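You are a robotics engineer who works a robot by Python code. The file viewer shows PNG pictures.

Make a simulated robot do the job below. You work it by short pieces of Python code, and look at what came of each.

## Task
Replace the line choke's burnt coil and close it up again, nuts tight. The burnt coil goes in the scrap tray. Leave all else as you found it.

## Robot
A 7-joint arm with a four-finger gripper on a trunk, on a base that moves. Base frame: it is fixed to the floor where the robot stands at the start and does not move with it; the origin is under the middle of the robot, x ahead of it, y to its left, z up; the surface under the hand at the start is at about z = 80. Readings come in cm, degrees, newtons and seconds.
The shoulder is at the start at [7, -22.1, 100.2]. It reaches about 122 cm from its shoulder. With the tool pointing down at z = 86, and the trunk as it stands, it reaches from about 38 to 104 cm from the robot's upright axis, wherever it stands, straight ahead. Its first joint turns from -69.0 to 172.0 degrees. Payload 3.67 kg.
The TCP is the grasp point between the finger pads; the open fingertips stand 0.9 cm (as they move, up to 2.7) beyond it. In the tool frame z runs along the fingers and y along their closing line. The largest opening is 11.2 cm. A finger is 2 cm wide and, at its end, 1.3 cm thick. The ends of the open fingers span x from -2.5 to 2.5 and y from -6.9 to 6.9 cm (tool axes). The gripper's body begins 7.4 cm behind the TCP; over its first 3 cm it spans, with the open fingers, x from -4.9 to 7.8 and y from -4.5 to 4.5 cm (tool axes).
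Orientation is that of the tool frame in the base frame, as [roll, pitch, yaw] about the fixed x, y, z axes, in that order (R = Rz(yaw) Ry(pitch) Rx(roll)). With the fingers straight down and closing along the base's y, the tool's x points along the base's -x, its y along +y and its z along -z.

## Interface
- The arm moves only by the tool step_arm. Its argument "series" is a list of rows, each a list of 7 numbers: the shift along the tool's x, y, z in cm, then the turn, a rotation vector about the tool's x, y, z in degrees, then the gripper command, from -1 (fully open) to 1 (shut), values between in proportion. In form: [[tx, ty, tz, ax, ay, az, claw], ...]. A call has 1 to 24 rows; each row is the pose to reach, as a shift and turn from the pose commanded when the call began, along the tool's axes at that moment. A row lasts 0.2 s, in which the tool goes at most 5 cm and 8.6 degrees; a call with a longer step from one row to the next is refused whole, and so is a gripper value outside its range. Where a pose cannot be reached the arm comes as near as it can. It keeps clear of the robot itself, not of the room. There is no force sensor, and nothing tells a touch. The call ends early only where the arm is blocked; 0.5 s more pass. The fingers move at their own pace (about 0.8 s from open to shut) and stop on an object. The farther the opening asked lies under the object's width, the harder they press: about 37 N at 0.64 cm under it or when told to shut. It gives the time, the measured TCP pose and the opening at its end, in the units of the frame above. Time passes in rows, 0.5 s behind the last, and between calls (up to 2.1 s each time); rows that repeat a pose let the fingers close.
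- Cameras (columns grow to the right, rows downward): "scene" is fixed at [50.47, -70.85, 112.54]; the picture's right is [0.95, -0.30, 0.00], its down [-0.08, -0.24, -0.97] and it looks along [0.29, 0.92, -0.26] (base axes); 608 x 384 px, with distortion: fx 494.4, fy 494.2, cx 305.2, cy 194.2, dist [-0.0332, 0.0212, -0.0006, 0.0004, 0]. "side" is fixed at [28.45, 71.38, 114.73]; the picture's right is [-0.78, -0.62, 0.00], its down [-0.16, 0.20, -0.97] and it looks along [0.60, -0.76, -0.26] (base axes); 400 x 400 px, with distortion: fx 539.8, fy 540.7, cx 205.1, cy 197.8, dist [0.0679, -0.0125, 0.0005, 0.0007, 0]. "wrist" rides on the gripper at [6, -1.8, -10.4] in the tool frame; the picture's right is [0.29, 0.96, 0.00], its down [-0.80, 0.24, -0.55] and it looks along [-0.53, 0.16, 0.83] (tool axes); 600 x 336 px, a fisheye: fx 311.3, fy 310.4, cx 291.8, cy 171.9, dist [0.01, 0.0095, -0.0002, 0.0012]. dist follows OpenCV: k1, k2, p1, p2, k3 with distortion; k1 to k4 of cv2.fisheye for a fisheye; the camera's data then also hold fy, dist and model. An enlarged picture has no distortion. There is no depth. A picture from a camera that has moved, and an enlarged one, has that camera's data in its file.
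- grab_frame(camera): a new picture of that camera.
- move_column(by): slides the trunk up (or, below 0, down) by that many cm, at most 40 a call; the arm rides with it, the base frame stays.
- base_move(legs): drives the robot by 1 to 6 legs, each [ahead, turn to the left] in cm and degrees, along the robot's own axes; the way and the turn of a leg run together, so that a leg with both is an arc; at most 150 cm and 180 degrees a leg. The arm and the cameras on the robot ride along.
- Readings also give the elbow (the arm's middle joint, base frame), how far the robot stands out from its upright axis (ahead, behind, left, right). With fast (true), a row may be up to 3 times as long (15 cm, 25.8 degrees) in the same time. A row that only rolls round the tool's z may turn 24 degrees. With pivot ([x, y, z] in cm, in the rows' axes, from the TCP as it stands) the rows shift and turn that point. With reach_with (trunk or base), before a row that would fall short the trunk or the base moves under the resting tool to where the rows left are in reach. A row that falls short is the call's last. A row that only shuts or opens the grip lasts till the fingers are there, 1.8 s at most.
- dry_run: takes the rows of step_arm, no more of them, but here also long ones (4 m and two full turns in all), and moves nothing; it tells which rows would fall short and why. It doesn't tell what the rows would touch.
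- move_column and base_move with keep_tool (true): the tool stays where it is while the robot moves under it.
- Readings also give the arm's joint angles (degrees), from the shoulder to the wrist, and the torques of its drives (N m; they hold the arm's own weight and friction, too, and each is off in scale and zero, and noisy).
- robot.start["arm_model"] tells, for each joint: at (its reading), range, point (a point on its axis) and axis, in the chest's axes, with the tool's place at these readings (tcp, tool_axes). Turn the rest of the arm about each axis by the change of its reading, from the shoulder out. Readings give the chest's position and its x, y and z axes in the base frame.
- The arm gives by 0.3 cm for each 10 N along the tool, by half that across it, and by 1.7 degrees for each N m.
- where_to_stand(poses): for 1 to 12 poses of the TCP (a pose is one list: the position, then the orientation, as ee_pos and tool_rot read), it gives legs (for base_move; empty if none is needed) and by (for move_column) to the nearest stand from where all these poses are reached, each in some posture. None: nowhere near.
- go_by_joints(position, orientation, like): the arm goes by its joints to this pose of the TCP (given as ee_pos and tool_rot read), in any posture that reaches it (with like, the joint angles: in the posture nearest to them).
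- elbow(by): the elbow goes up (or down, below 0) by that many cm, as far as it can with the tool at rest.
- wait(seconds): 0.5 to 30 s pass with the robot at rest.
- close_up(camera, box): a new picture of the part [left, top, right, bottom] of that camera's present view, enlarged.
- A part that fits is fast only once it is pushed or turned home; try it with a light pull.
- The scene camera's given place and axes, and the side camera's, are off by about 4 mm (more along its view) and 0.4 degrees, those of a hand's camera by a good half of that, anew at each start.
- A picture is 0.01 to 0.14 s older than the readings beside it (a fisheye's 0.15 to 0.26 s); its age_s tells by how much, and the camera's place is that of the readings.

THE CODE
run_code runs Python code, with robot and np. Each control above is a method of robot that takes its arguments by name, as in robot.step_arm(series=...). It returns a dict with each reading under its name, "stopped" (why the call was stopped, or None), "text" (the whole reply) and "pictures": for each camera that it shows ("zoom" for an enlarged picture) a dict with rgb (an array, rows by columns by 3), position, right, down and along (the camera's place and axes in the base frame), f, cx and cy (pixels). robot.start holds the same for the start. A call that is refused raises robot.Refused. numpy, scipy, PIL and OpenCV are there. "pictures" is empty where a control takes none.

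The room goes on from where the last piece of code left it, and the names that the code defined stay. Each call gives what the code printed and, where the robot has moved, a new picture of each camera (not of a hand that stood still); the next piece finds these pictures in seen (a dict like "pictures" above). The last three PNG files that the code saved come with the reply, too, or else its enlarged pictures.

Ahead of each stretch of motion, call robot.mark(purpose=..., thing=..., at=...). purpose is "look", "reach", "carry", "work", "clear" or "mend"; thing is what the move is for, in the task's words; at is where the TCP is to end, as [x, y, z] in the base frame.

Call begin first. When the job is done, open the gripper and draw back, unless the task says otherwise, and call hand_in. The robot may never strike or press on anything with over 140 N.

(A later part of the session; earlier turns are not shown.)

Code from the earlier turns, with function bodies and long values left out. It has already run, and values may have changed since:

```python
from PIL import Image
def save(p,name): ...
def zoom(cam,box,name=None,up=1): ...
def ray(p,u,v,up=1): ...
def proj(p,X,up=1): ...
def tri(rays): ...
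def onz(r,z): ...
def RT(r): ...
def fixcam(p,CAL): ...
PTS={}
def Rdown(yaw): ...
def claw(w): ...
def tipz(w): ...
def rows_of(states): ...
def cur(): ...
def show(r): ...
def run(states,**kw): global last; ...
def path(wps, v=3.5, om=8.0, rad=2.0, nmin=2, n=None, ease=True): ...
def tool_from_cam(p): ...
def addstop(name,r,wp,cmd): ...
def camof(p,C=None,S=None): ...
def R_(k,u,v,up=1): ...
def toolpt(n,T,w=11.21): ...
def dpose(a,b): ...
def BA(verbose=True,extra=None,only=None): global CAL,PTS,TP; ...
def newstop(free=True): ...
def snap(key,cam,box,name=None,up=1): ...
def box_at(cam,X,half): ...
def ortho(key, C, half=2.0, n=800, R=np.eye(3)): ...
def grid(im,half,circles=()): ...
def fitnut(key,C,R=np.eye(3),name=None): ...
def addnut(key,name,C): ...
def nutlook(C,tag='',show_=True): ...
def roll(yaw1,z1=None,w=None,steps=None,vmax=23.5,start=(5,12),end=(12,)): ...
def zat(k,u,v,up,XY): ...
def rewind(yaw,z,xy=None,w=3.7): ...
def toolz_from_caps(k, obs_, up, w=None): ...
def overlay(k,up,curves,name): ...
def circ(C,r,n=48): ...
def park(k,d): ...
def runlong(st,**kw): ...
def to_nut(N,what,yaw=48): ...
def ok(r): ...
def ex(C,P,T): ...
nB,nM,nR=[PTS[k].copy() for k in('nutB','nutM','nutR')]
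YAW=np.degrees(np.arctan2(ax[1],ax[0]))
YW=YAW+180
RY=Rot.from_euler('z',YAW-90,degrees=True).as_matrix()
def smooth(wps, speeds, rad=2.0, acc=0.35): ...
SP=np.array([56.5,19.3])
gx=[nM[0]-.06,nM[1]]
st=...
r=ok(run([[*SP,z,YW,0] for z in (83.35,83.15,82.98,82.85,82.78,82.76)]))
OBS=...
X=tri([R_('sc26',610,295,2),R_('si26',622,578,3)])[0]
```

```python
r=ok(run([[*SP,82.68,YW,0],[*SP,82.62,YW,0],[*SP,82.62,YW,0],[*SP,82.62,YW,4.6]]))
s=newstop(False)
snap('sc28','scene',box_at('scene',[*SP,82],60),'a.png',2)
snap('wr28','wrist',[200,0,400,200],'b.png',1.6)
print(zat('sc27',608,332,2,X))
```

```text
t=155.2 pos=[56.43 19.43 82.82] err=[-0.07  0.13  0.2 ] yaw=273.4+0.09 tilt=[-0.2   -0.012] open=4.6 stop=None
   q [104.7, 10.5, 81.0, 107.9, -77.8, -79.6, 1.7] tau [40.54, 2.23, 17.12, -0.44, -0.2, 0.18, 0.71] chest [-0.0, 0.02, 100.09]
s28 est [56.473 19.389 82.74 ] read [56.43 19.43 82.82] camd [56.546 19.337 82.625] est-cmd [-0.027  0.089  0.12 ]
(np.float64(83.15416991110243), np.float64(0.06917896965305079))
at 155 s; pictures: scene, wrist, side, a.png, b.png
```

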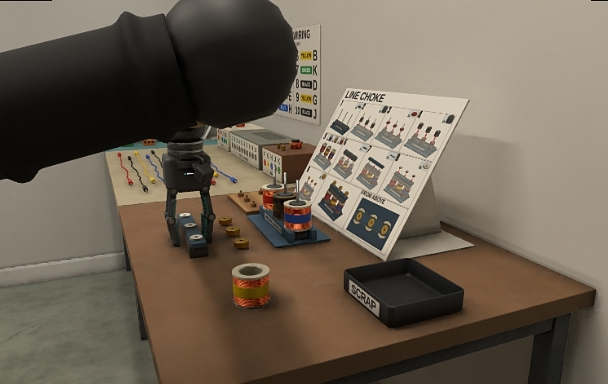

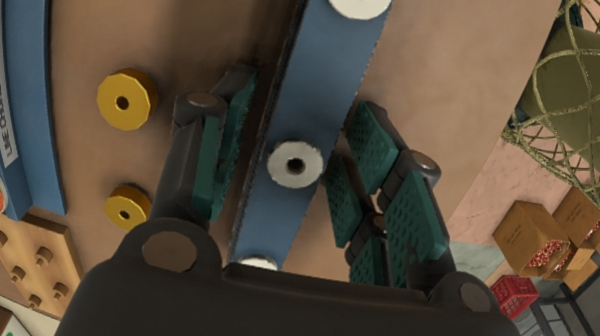

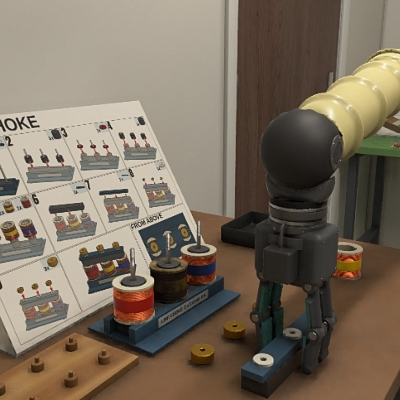

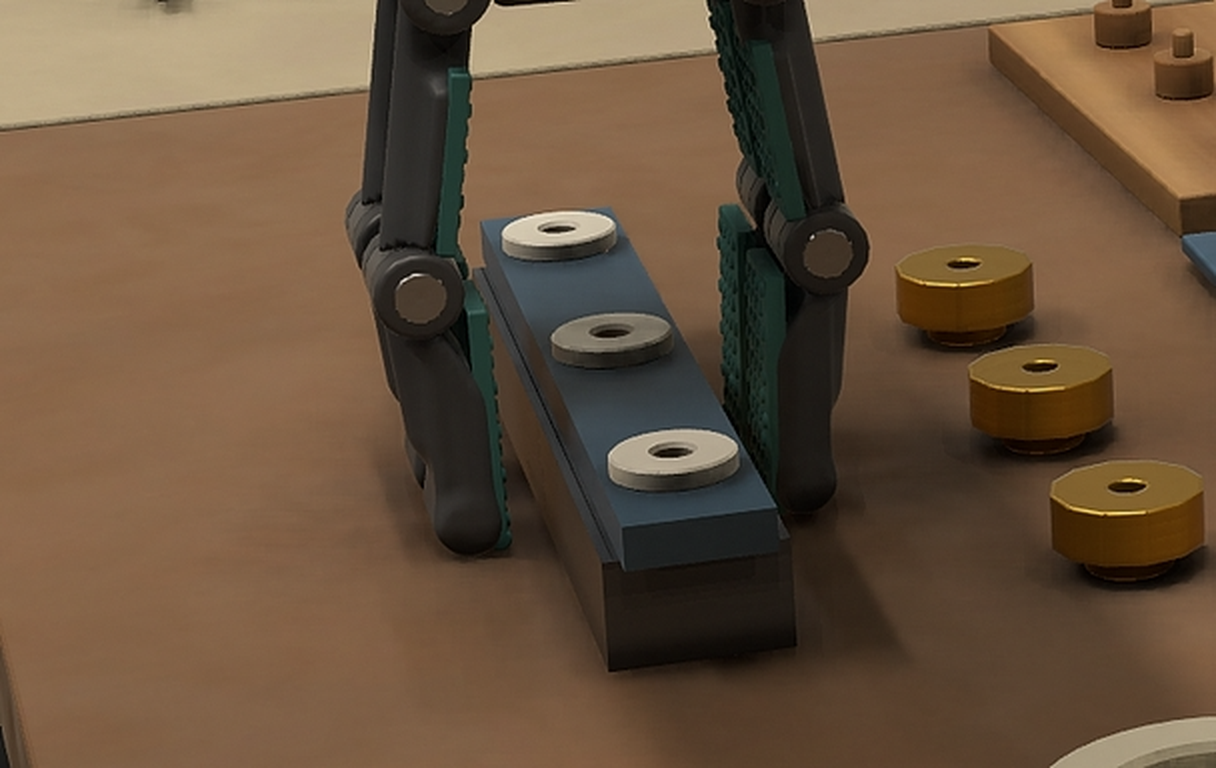

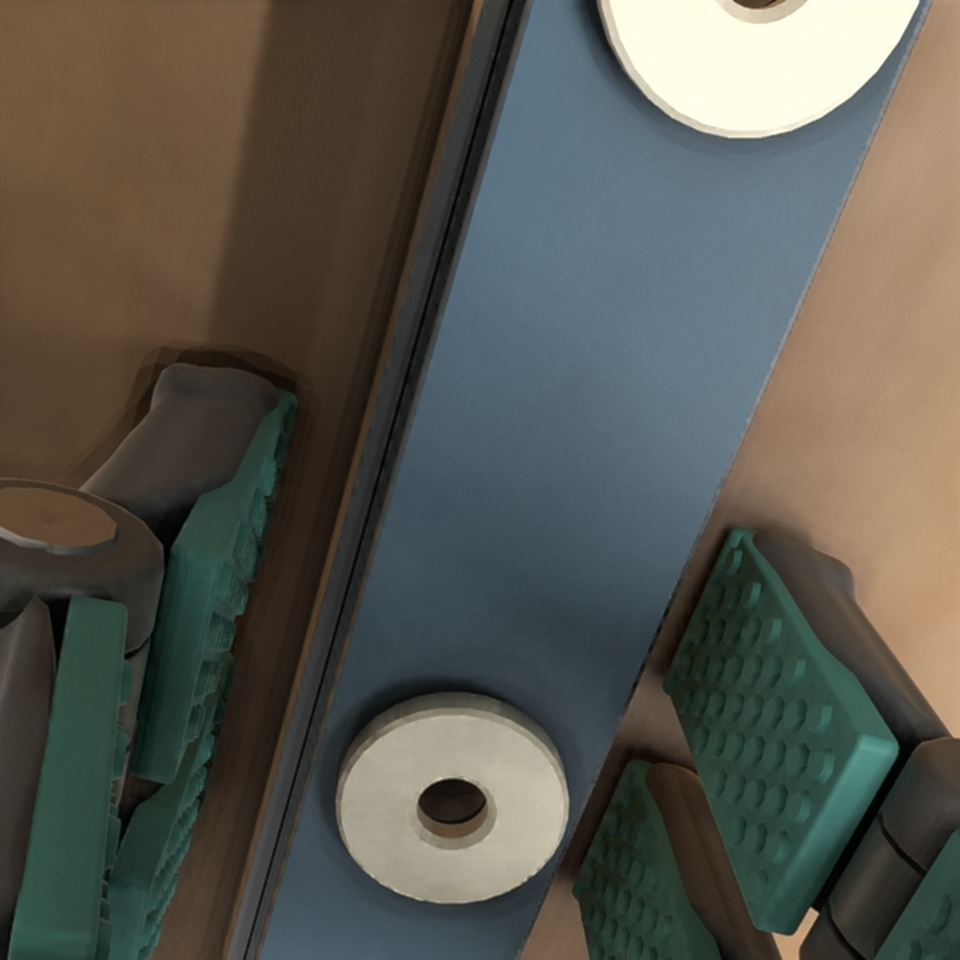

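```python
robot.mark(purpose='reach',thing='burnt coil',at=[float(nM[0]),float(nM[1]),87.2])
st=list(smooth([[*SP,88.5,YW,4.6],[66,19.9,97.5,YW,6.2],[nM[0],nM[1],97.5,YW,6.8],[nM[0],nM[1],87.2,YW,6.8]],[2.2,3.4,3.2,2.4],rad=[2.2,4,3.2],acc=.7)); st.append(st[-1])
print(len(st)); print(np.array(st))
r=ok(run(st)); print(r['elbow'])
s=newstop()
snap('wr29','wrist',box_at('wrist',[*nM[:2],87.2],85),'a.png',1.6)
Image.fromarray(grid(ortho('wr29',[*nM[:2],87.15],3.2,900,RY),3.2,[1.7,2.6])).save('b.png')
snap('sc29','scene',box_at('scene',nM+[0,0,-4],50),'c.png',2)
```

```text
18
[[ 56.5    19.3    82.951 273.41    4.6  ]
 [ 56.5    19.3    83.908 273.41    4.6  ]
 [ 56.5    19.3    85.489 273.41    4.6  ]
 [ 56.667  19.311  87.639 273.41    4.628]
 [ 58.066  19.399  89.982 273.41    4.864]
 [ 60.385  19.545  92.18  273.41    5.254]
 [ 62.715  19.693  94.388 273.41    5.647]
 [ 65.255  19.848  96.33  273.41    6.024]
 [ 68.277  20.017  97.359 273.41    6.333]
 [ 71.363  20.18   97.5   273.41    6.549]
 [ 74.243  20.33   96.857 273.41    6.736]
 [ 75.211  20.381  94.495 273.41    6.799]
 [ 75.221  20.381  92.225 273.41    6.8  ]
 [ 75.221  20.381  90.069 273.41    6.8  ]
 [ 75.221  20.381  88.488 273.41    6.8  ]
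 [ 75.221  20.381  87.531 273.41    6.8  ]
 [ 75.221  20.381  87.2   273.41    6.8  ]
 [ 75.221  20.381  87.2   273.41    6.8  ]]
t=158.9 pos=[75.16 20.36 87.54] err=[-0.061 -0.021  0.34 ] yaw=273.4-0.01 tilt=[ 0.106 -0.094] open=6.76 stop=None
   q [103.4, 6.5, 82.2, 80.9, -76.0, -86.1, -20.5] tau [46.08, 2.3, 17.52, -0.8, -0.32, 0.27, 0.49] chest [0.03, 0.0, 100.27]
[57.52, -24.27, 111.84]
s29 est [75.172 20.307 87.413] read [75.16 20.36 87.54] camd [75.186 20.22  87.22 ] est-cmd [-0.048 -0.074  0.213]
at 159 s; pictures: scene, wrist, side, a.png, b.png, c.png
```

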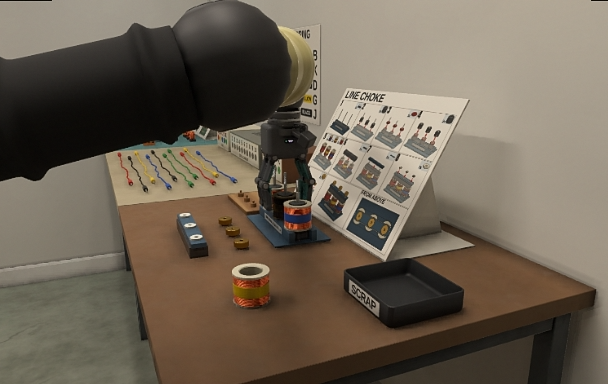

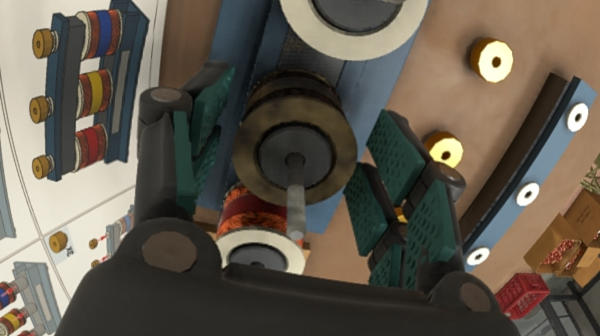

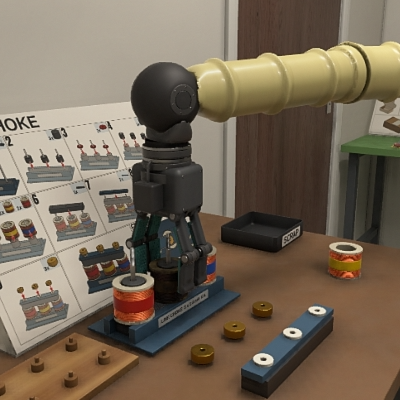

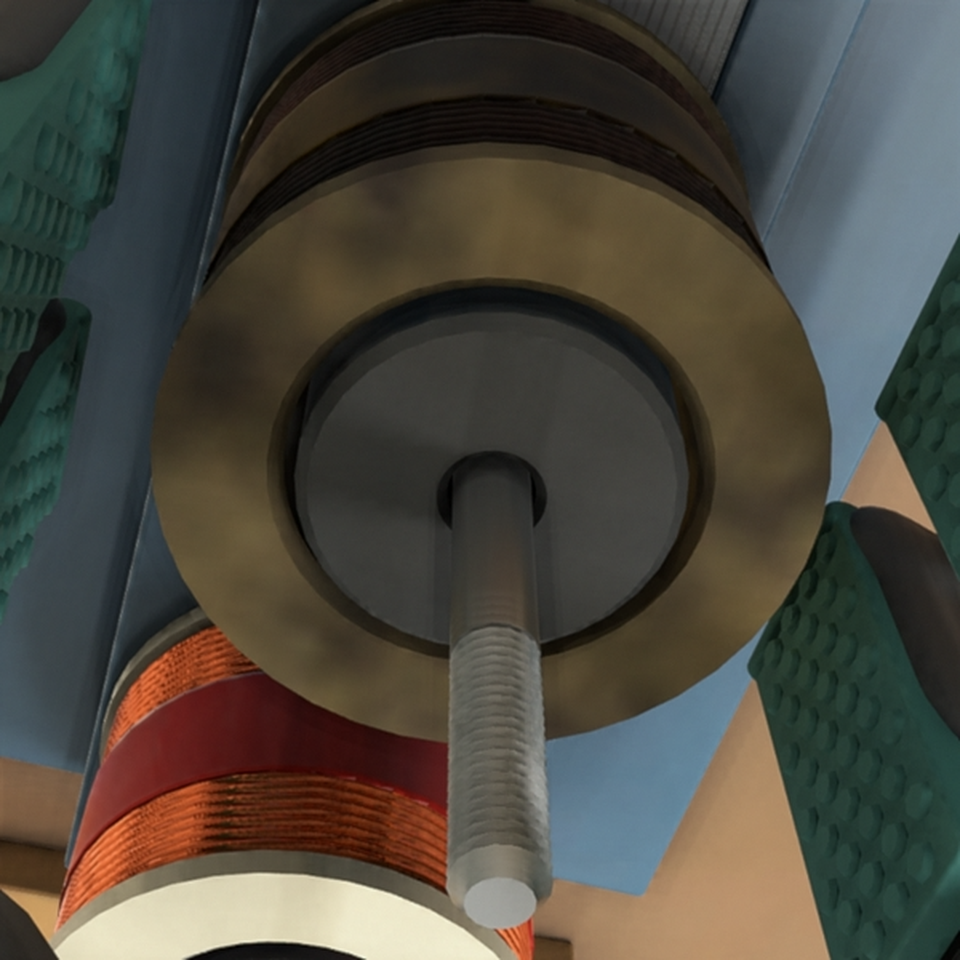

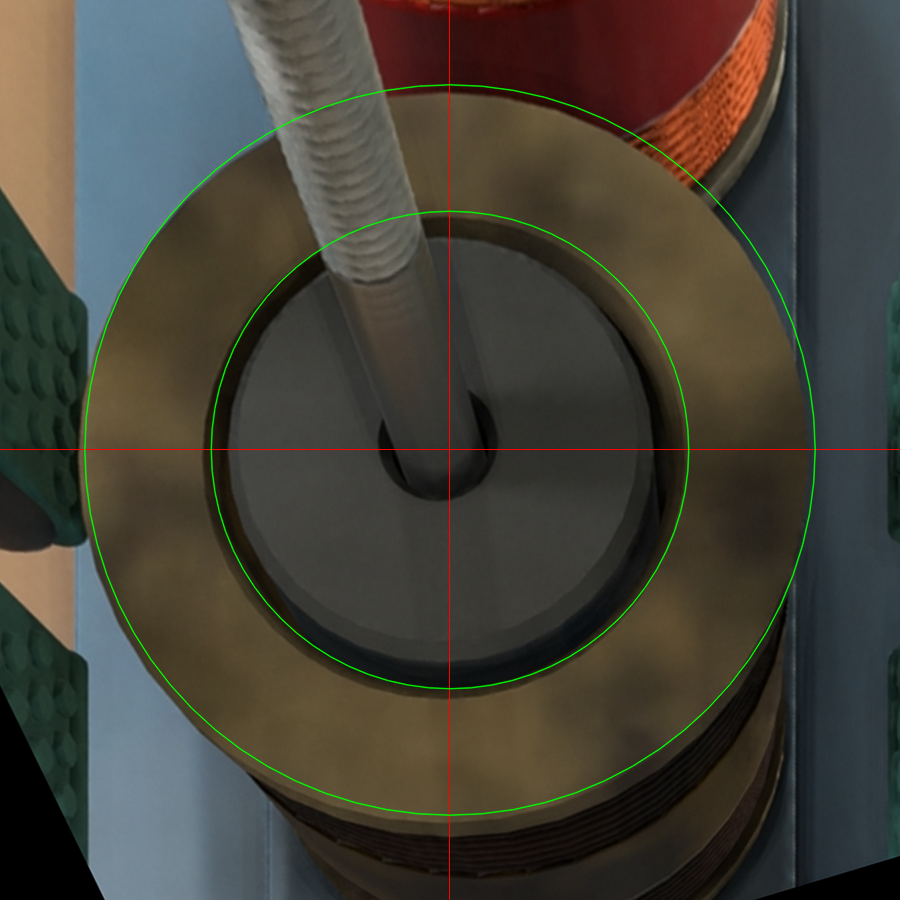

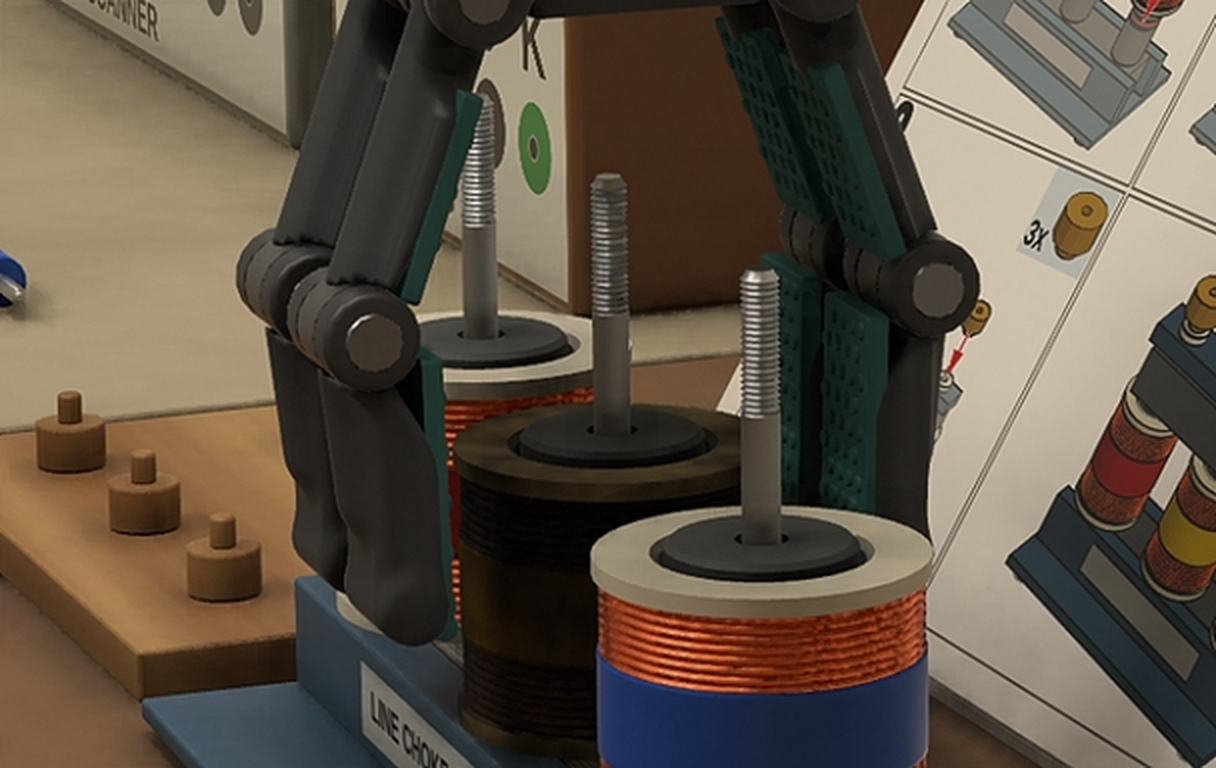

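```python
print(toolz_from_caps('sc29',[('T:cap+',374,342),('T:cap-',938,289)],2))
OBS+=[('sc29','T:cap+',374,342,2,2),('sc29','T:cap-',938,289,2,2),('wr29','rodM',499,902,1.6,3),('wr29','base_fR',642,893,1.6,3)]
TR=np.array([82.2,-14.3])
robot.mark(purpose='carry',thing='burnt coil',at=[82.2,-14.3,85.0])
g=[nM[0],nM[1]]
r=ok(run([[*g,87.2,YW,0]]+[[*g,z,YW,0] for z in (87.4,87.9,88.6,89.4,90.0,90.3)]))
s=newstop(False)
snap('sc30','scene',box_at('scene',nM+[0,0,-4],50),'a.png',2)
snap('wr30','wrist',box_at('wrist',[*nM[:2],90.2],85),'b.png',1.4)
```

```text
(array([75.162, 20.311, 87.391]), array([ 1.239,  0.507, -1.282, -0.555]))
t=161.0 pos=[75.26 20.41 90.29] err=[ 0.039  0.029 -0.01 ] yaw=273.4-0.01 tilt=[-0. -0.] open=4.92 stop=None
   q [105.0, 6.3, 83.5, 80.0, -74.6, -88.0, -21.0] tau [48.42, 3.99, 18.13, -3.14, -0.44, 0.07, 0.51] chest [0.05, 0.01, 100.22]
s30 est [75.297 20.407 90.286] read [75.26 20.41 90.29] camd [75.345 20.381 90.269] est-cmd [ 0.076  0.025 -0.014]
at 161 s; pictures: scene, wrist, side, a.png, b.png
```

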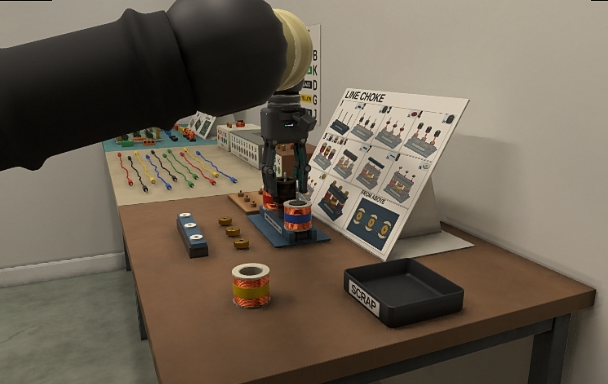

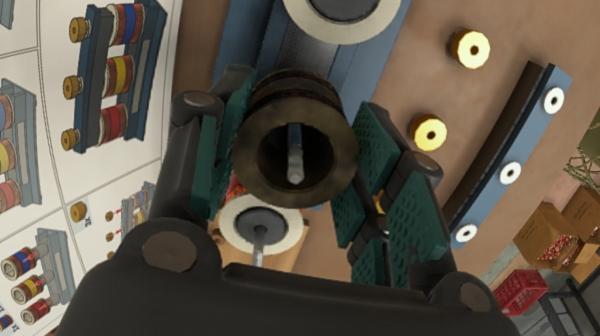

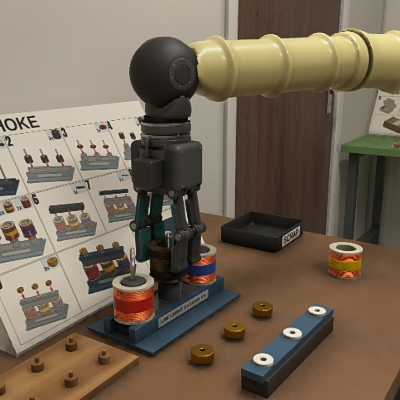

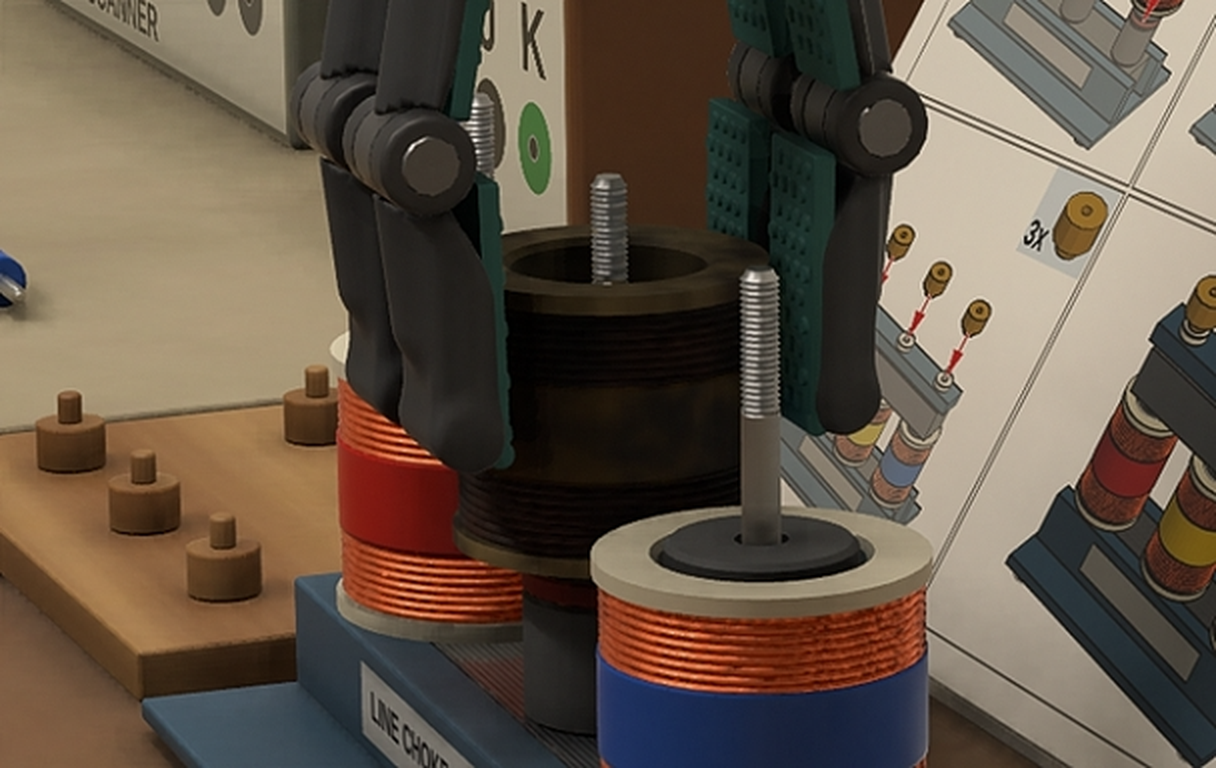

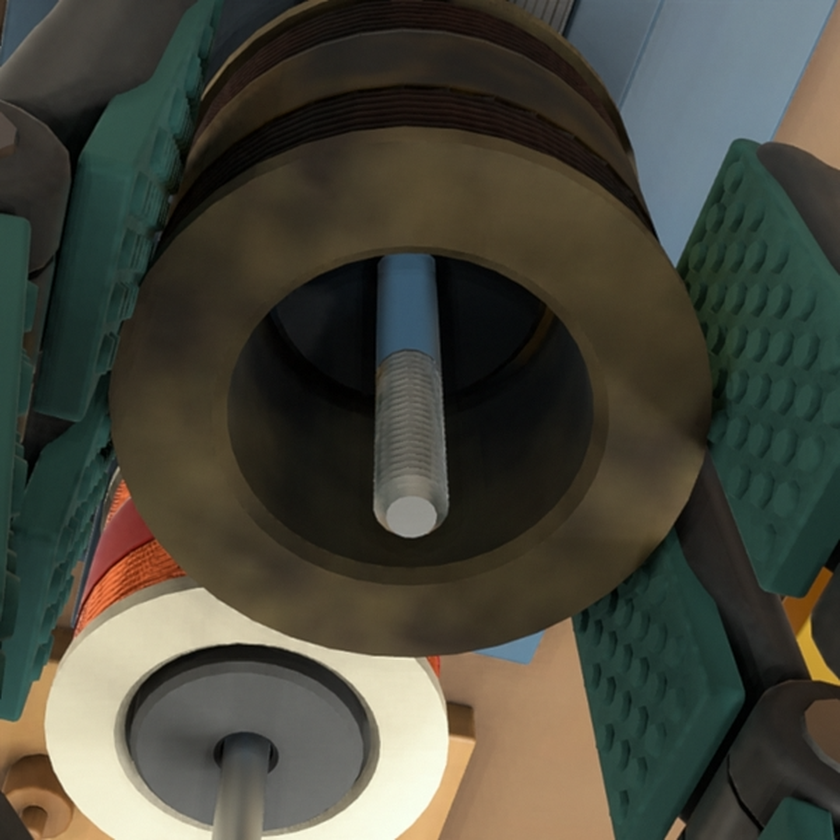

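```python
st=list(smooth([[*g,92.6,YW,0],[*g,100.0,YW,0],[77,5,99.5,YW,0],[*TR,94,YW,0],[*TR,84.95,YW,0]],[1.4,2.4,4.2,4.2,2.6],rad=[.5,2.6,6,5],acc=.7)); st.append(st[-1])
print(len(st)); print(np.array(st)[:,:3]); d=robot.dry_run(series=rows_of(st)); print(d['text'])
if len(st)<=24 and 'every row' in d['text']:
    r=ok(run(st)); print(r['elbow'],r['stands out'])
    s=newstop(False)
    snap('si31','side',box_at('side',[*TR,83],45),'a.png',2.5)
    snap('sc31','scene',box_at('scene',[*TR,83],80),'b.png',2)
    snap('si31b','side',box_at('side',nM+[0,0,-6],45),'c.png',2.5)
```

```text
21
[[ 75.221  20.381  90.639]
 [ 75.221  20.381  91.617]
 [ 75.221  20.381  93.087]
 [ 75.221  20.381  95.15 ]
 [ 75.221  20.379  97.444]
 [ 75.351  19.257  99.657]
 [ 75.722  16.047  99.859]
 [ 76.167  12.201  99.734]
 [ 76.674   8.226  99.527]
 [ 77.359   4.305  99.02 ]
 [ 78.228   0.475  98.197]
 [ 79.227  -3.267  97.144]
 [ 80.234  -7.003  96.079]
 [ 81.23  -10.7    94.951]
 [ 81.953 -13.383  92.852]
 [ 82.191 -14.268  90.14 ]
 [ 82.2   -14.3    87.884]
 [ 82.2   -14.3    86.267]
 [ 82.2   -14.3    85.289]
 [ 82.2   -14.3    84.95 ]
 [ 82.2   -14.3    84.95 ]]
every row is in reach
t=165.3 pos=[ 82.33 -14.4   85.06] err=[ 0.13 -0.1   0.11] yaw=273.4-0.01 tilt=[0.1   0.006] open=4.92 stop=None
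   q [102.1, 36.4, 80.2, 90.0, -80.4, -87.4, -41.0] tau [46.69, -4.08, 18.43, -0.2, -0.22, 0.35, 0.58] chest [0.05, 0.01, 100.2]
[50.09, -49.94, 108.62] [87.9, 28.0, 30.0, 59.1]
s31 est [ 82.329 -14.418  85.03 ] read [ 82.33 -14.4   85.06] camd [ 82.318 -14.452  84.981] est-cmd [ 0.129 -0.118  0.08 ]
at 165 s; pictures: scene, wrist, side, a.png, b.png, c.png
```

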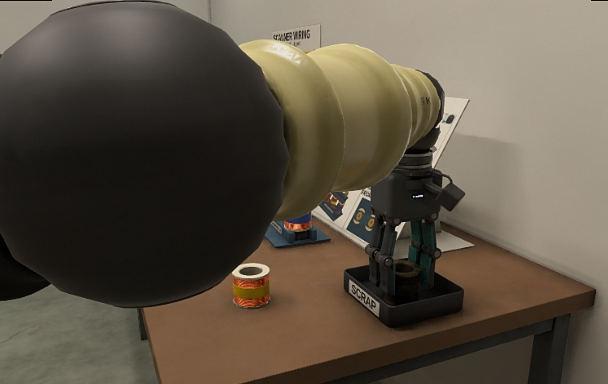

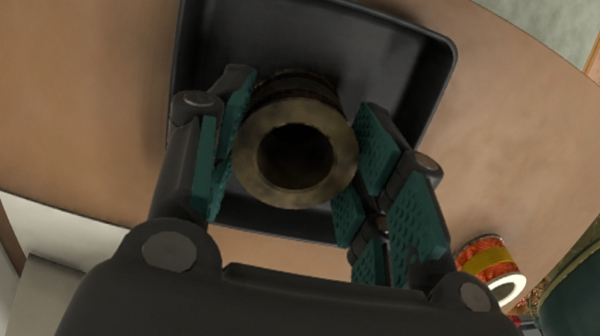

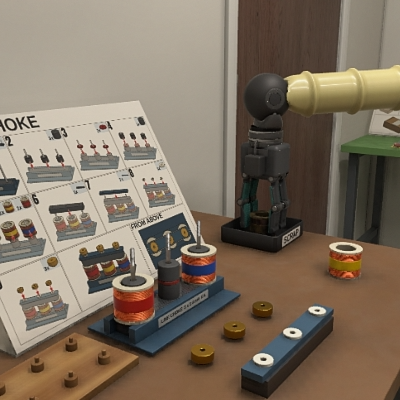

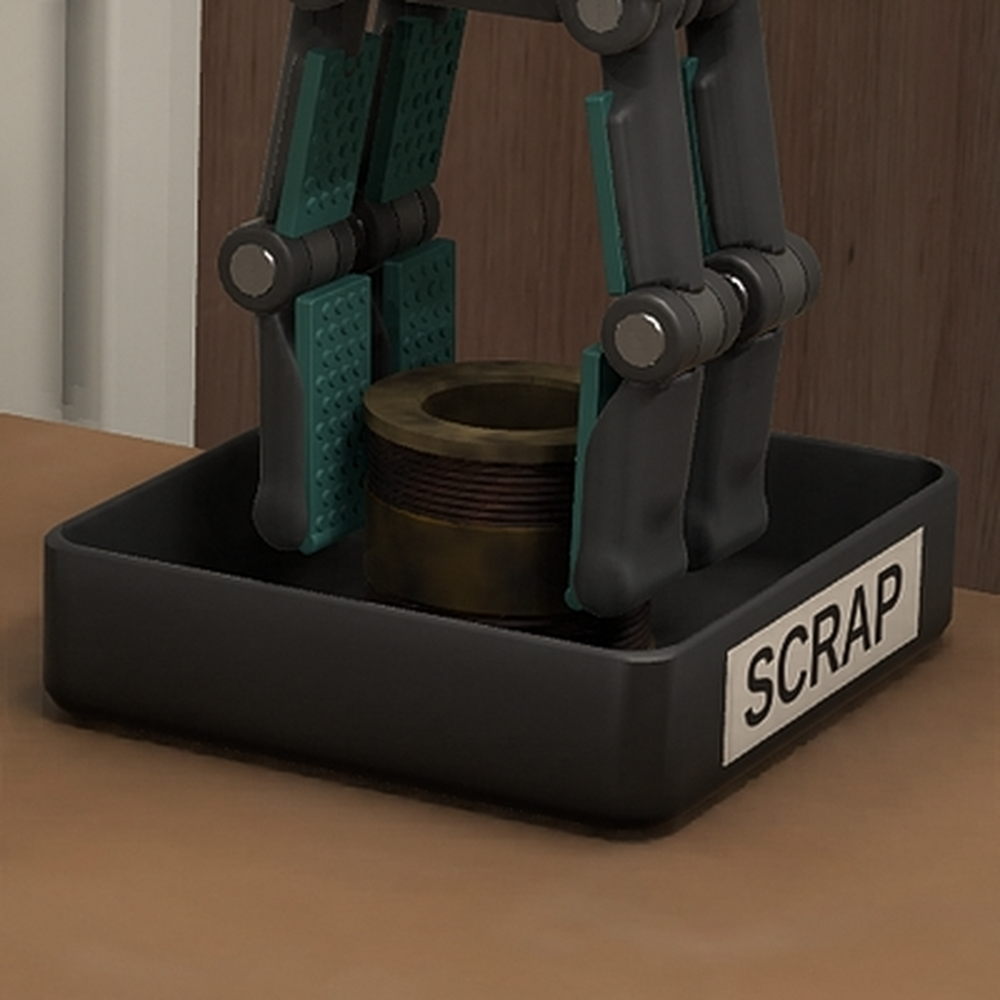

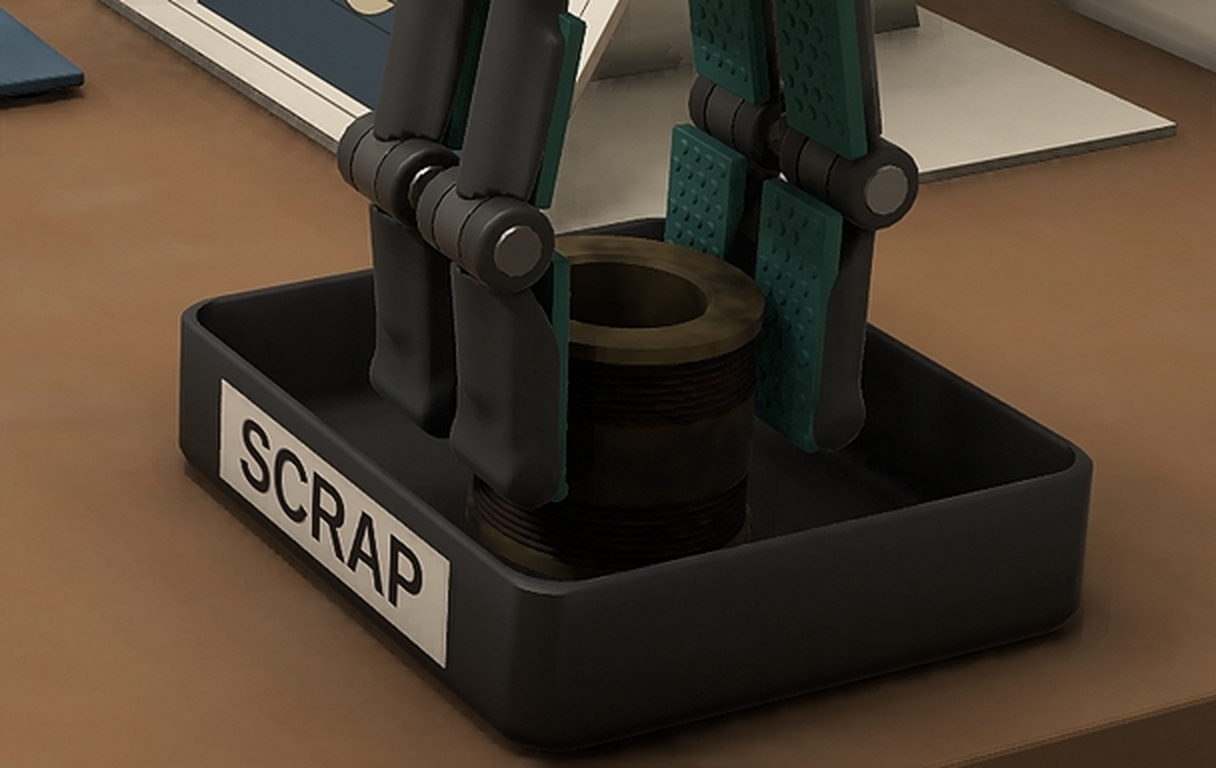

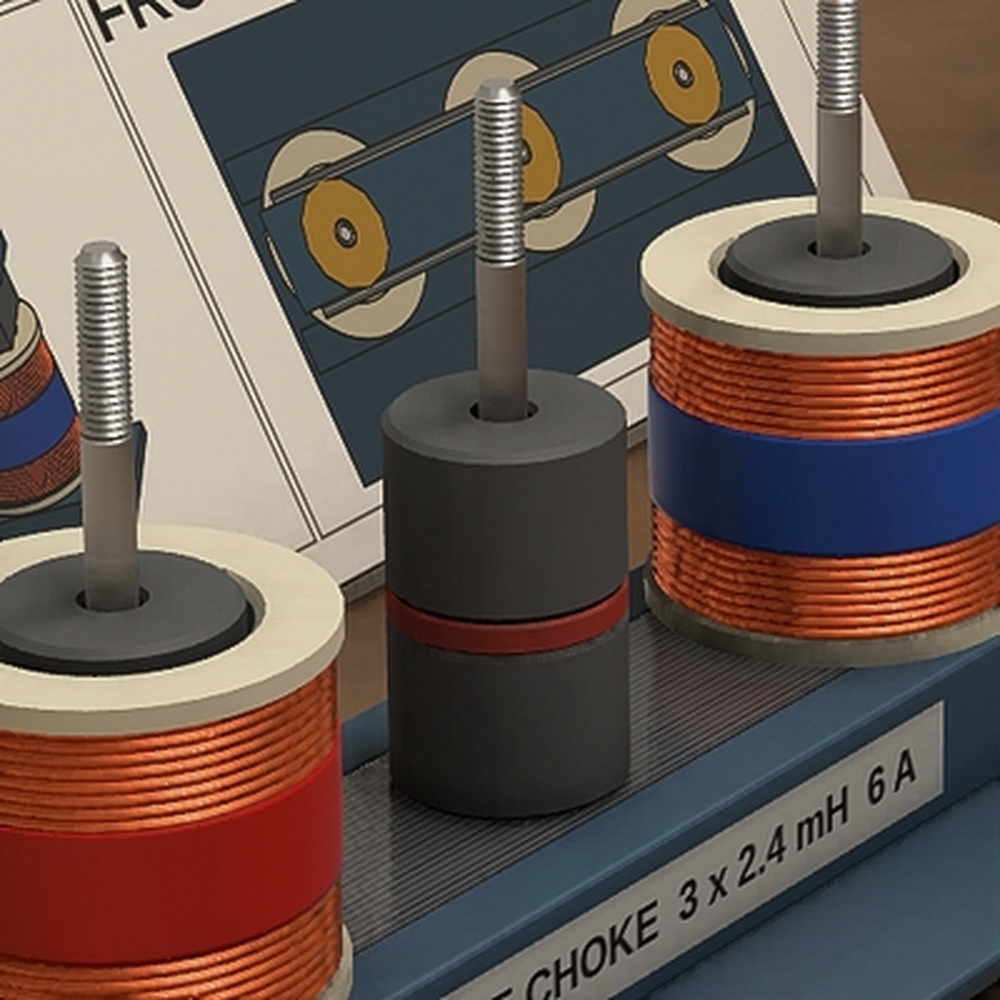

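```python
OBS+=[('sc31','T:cap+',518,251,2,2),('sc31','T:cap-',885,189,2,2),('si31','T:cap-4',253,272,2.5,2),('si31','T:cap+4',638,341,2.5,2)]
NC=PTS['coil'][:2].copy()
robot.mark(purpose='clear',thing='burnt coil',at=[82.2,-14.3,89.0])
ok(run([[*TR,84.92,YW,6.6]]))
robot.mark(purpose='reach',thing='new coil',at=[float(NC[0]),float(NC[1]),84.65])
st=list(smooth([[*TR,91.5,YW,6.6],[*NC,91.5,YW-80,7.0],[*NC,84.6,YW-90,7.0]],[2.2,3.0,2.0],rad=[2.6,3.0],acc=.7)); st.append(st[-1])
print(len(st)); print(np.array(st)); d=robot.dry_run(series=rows_of(st)); print(d['text'])
if len(st)<=24 and 'every row' in d['text']:
    r=ok(run(st)); print(r['elbow'],r['stands out'])
    s=newstop()
    snap('wr32','wrist',box_at('wrist',PTS['coil'],85),None)
    Image.fromarray(grid(ortho('wr32',PTS['coil'],3.2,900),3.2,[1.7,2.6])).save('a.png')
    snap('sc32','scene',box_at('scene',[*NC,84],75),'b.png',2)
    snap('si32','side',box_at('side',[*TR,83],45),'c.png',2)
```

```text
t=166.0 pos=[ 82.29 -14.34  85.09] err=[ 0.09 -0.04  0.17] yaw=273.4-0.01 tilt=[-0. -0.] open=6.57 stop=None
   q [102.1, 36.4, 80.1, 90.0, -80.4, -87.4, -41.0] tau [44.72, -2.23, 18.37, -0.82, -0.28, 0.22, 0.44] chest [0.05, -0.0, 100.2]
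19
[[ 82.2   -14.3    85.29  273.41    6.6  ]
 [ 82.2   -14.3    86.36  273.41    6.6  ]
 [ 82.2   -14.3    88.13  273.41    6.6  ]
 [ 81.966 -14.226  90.448 272.469   6.605]
 [ 80.104 -13.633  91.5   264.966   6.642]
 [ 78.069 -12.985  91.5   256.766   6.683]
 [ 76.033 -12.337  91.5   248.566   6.724]
 [ 73.998 -11.689  91.5   240.366   6.765]
 [ 71.963 -11.041  91.5   232.167   6.806]
 [ 69.927 -10.393  91.5   223.967   6.847]
 [ 67.892  -9.745  91.5   215.767   6.888]
 [ 65.857  -9.097  91.5   207.567   6.929]
 [ 63.845  -8.457  91.433 199.367   6.97 ]
 [ 62.502  -8.029  89.938 191.788   6.997]
 [ 62.343  -7.978  87.8   188.047   7.   ]
 [ 62.343  -7.978  86.04  185.497   7.   ]
 [ 62.343  -7.978  84.97  183.946   7.   ]
 [ 62.343  -7.978  84.6   183.41    7.   ]
 [ 62.343  -7.978  84.6   183.41    7.   ]]
every row is in reach
t=169.9 pos=[62.42 -7.96 84.6 ] err=[0.077 0.018 0.   ] yaw=183.4-0.11 tilt=[-0.088 -0.205] open=6.94 stop=None
   q [110.5, 40.0, 74.0, 118.3, -77.3, -80.7, 71.8] tau [37.26, -3.38, 15.76, -1.77, -0.29, 0.24, 0.46] chest [0.05, 0.01, 100.2]
[46.9, -52.68, 113.81] [67.8, 28.0, 30.0, 61.5]
s32 est [62.4   -7.985 84.543] read [62.42 -7.96 84.6 ] camd [62.359 -8.02  84.452] est-cmd [ 0.057 -0.006 -0.057]
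at 170 s; pictures: scene, wrist, side, a.png, b.png, c.png
```

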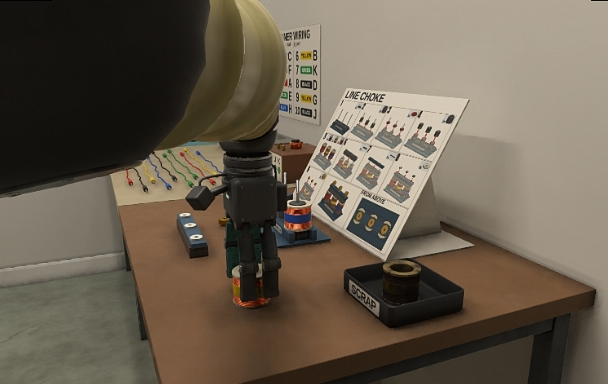

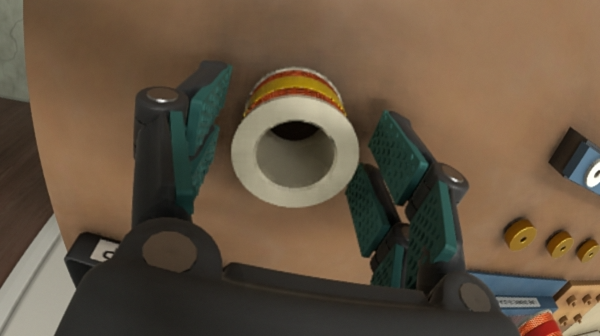

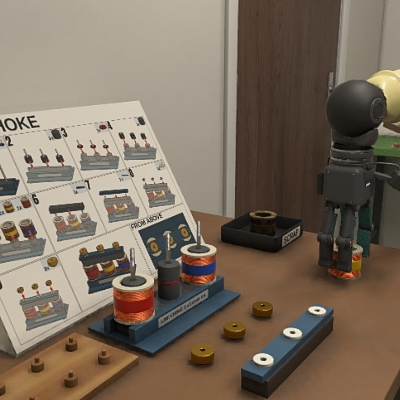

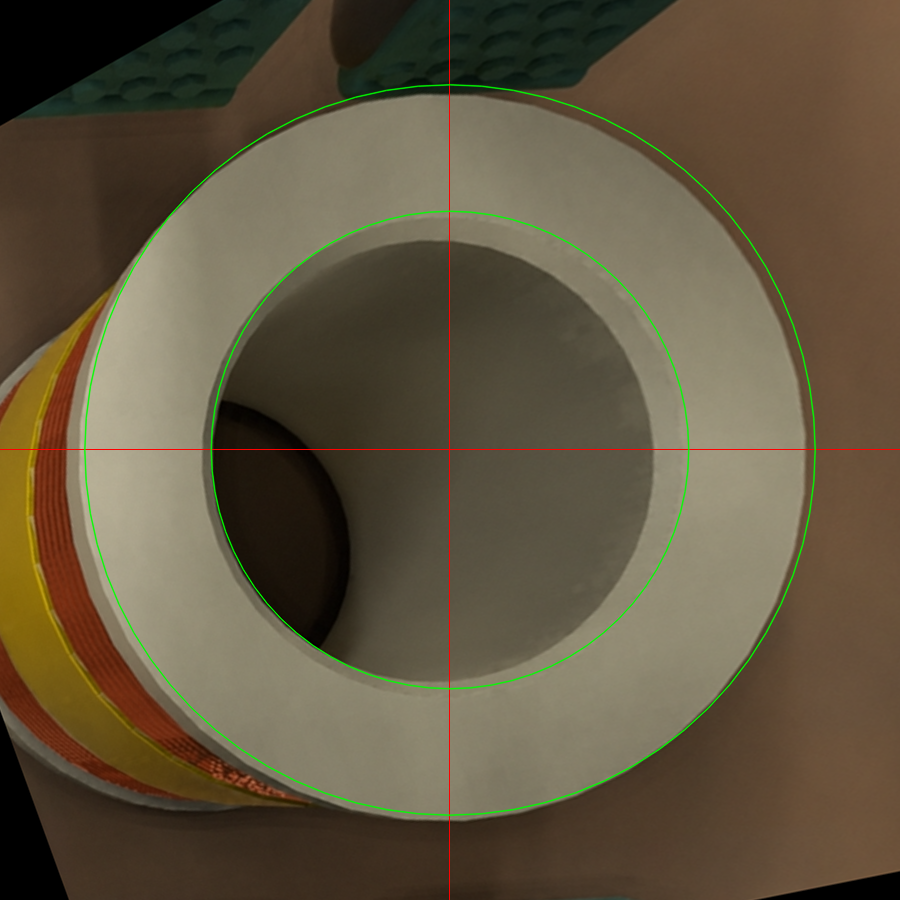

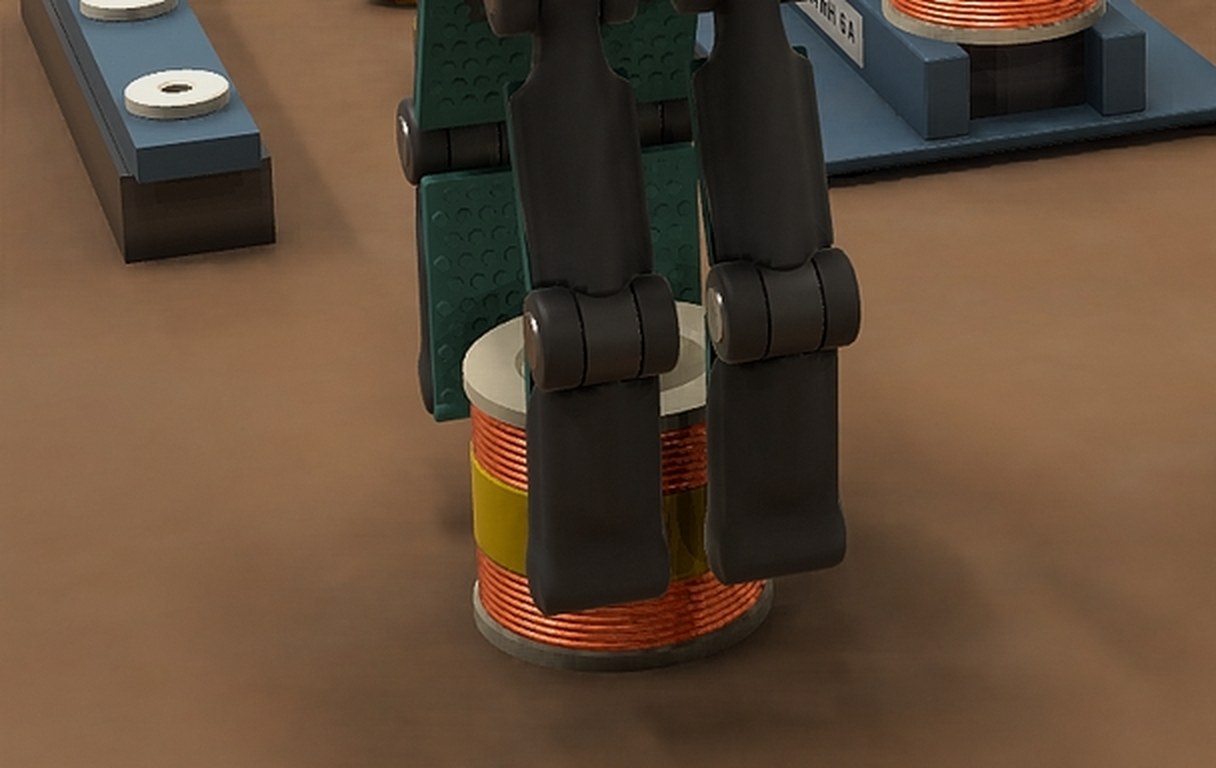

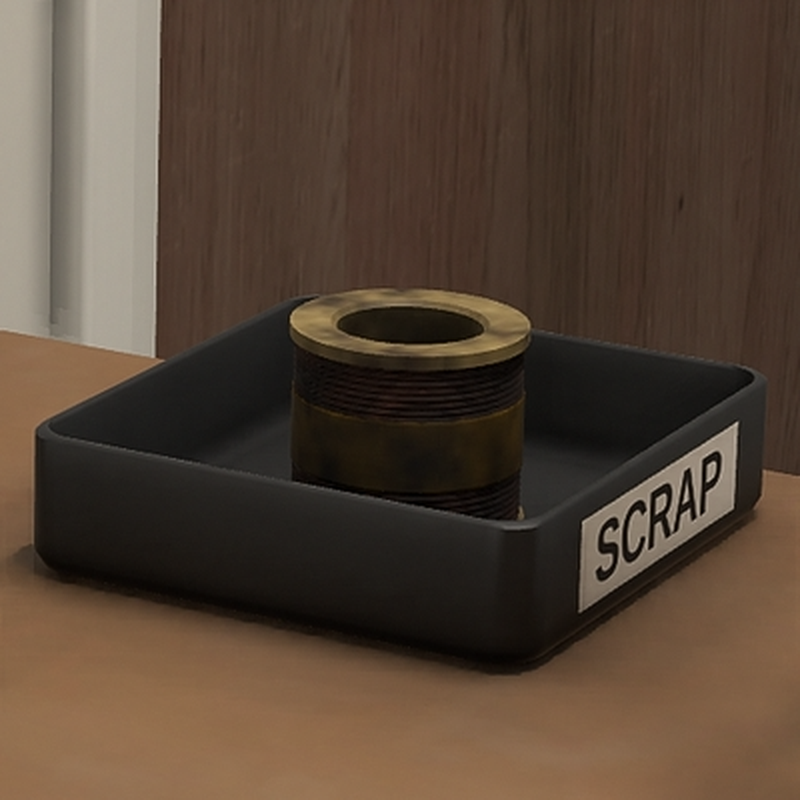

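```python
g=NC+[-.09,-.04]; Y2=YW-90
ok(run([[*g,84.6,Y2,6.0],[*g,84.6,Y2,0]]))
robot.mark(purpose='carry',thing='new coil',at=[float(nM[0]),float(nM[1]),87.25])
g2=[nM[0]-.03,nM[1]]
st=list(smooth([[*g,90,Y2-6,0],[67,3,100,Y2-48,0],[*g2,100.3,YAW,0],[*g2,92.7,YAW,0]],[2.4,3.6,3.6,2.0],rad=[2.5,5,2.8],acc=.7)); st.append(st[-1])
print(len(st)); print(np.array(st)[:,:4]); d=robot.dry_run(series=rows_of(st)); print(d['text'])
if len(st)<=24 and 'every row' in d['text']:
    r=ok(run(st)); print(r['elbow'],r['stands out'])
    s=newstop()
    snap('wr33','wrist',box_at('wrist',[*nM[:2],92.6],85),'a.png',1.5)
    snap('sc33','scene',box_at('scene',nM+[0,0,-3],50),'b.png',2)
    snap('si33','side',box_at('side',nM+[0,0,-3],40),'c.png',3)
```

```text
t=171.8 pos=[62.26 -7.98 84.79] err=[0.007 0.038 0.19 ] yaw=183.4-0.11 tilt=[-0.094 -0.106] open=5.04 stop=None
   q [110.6, 40.1, 73.9, 118.5, -77.2, -80.6, 71.8] tau [34.95, -2.48, 13.88, -2.62, -0.44, -0.02, 0.44] chest [0.03, 0.02, 100.21]
21
[[ 62.253  -8.018  84.938 183.035]
 [ 62.253  -8.018  85.914 181.95 ]
 [ 62.253  -8.018  87.528 180.155]
 [ 62.417  -7.637  89.725 176.645]
 [ 63.074  -6.112  91.73  170.142]
 [ 63.949  -4.083  93.572 162.407]
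 [ 64.833  -2.029  95.436 154.579]
 [ 65.718   0.025  97.299 146.751]
 [ 66.713   2.281  98.854 138.924]
 [ 67.927   4.945  99.788 131.096]
 [ 69.349   7.985 100.086 123.363]
 [ 70.814  11.094 100.14  115.852]
 [ 72.279  14.202 100.193 108.341]
 [ 73.725  17.271 100.246 100.926]
 [ 74.884  19.731  99.596  94.982]
 [ 75.19   20.38   97.537  93.414]
 [ 75.191  20.381  95.627  93.41 ]
 [ 75.191  20.381  94.014  93.41 ]
 [ 75.191  20.381  93.038  93.41 ]
 [ 75.191  20.381  92.7    93.41 ]
 [ 75.191  20.381  92.7    93.41 ]]
every row is in reach
t=176.3 pos=[75.39 20.45 92.66] err=[ 0.199  0.069 -0.04 ] yaw=93.4+0.29 tilt=[-0.393 -0.126] open=5.04 stop=None
   q [116.5, 3.7, 69.7, 78.9, -59.8, -79.0, 153.7] tau [47.46, 7.75, 16.56, -6.38, -0.29, 0.24, 0.58] chest [-0.0, -0.08, 100.19]
[54.22, -22.24, 122.25] [81.1, 28.0, 30.0, 30.7]
s33 est [75.353 20.48  92.623] read [75.39 20.45 92.66] camd [75.312 20.532 92.565] est-cmd [ 0.162  0.098 -0.077]
at 176 s; pictures: scene, wrist, side, a.png, b.png, c.png
```

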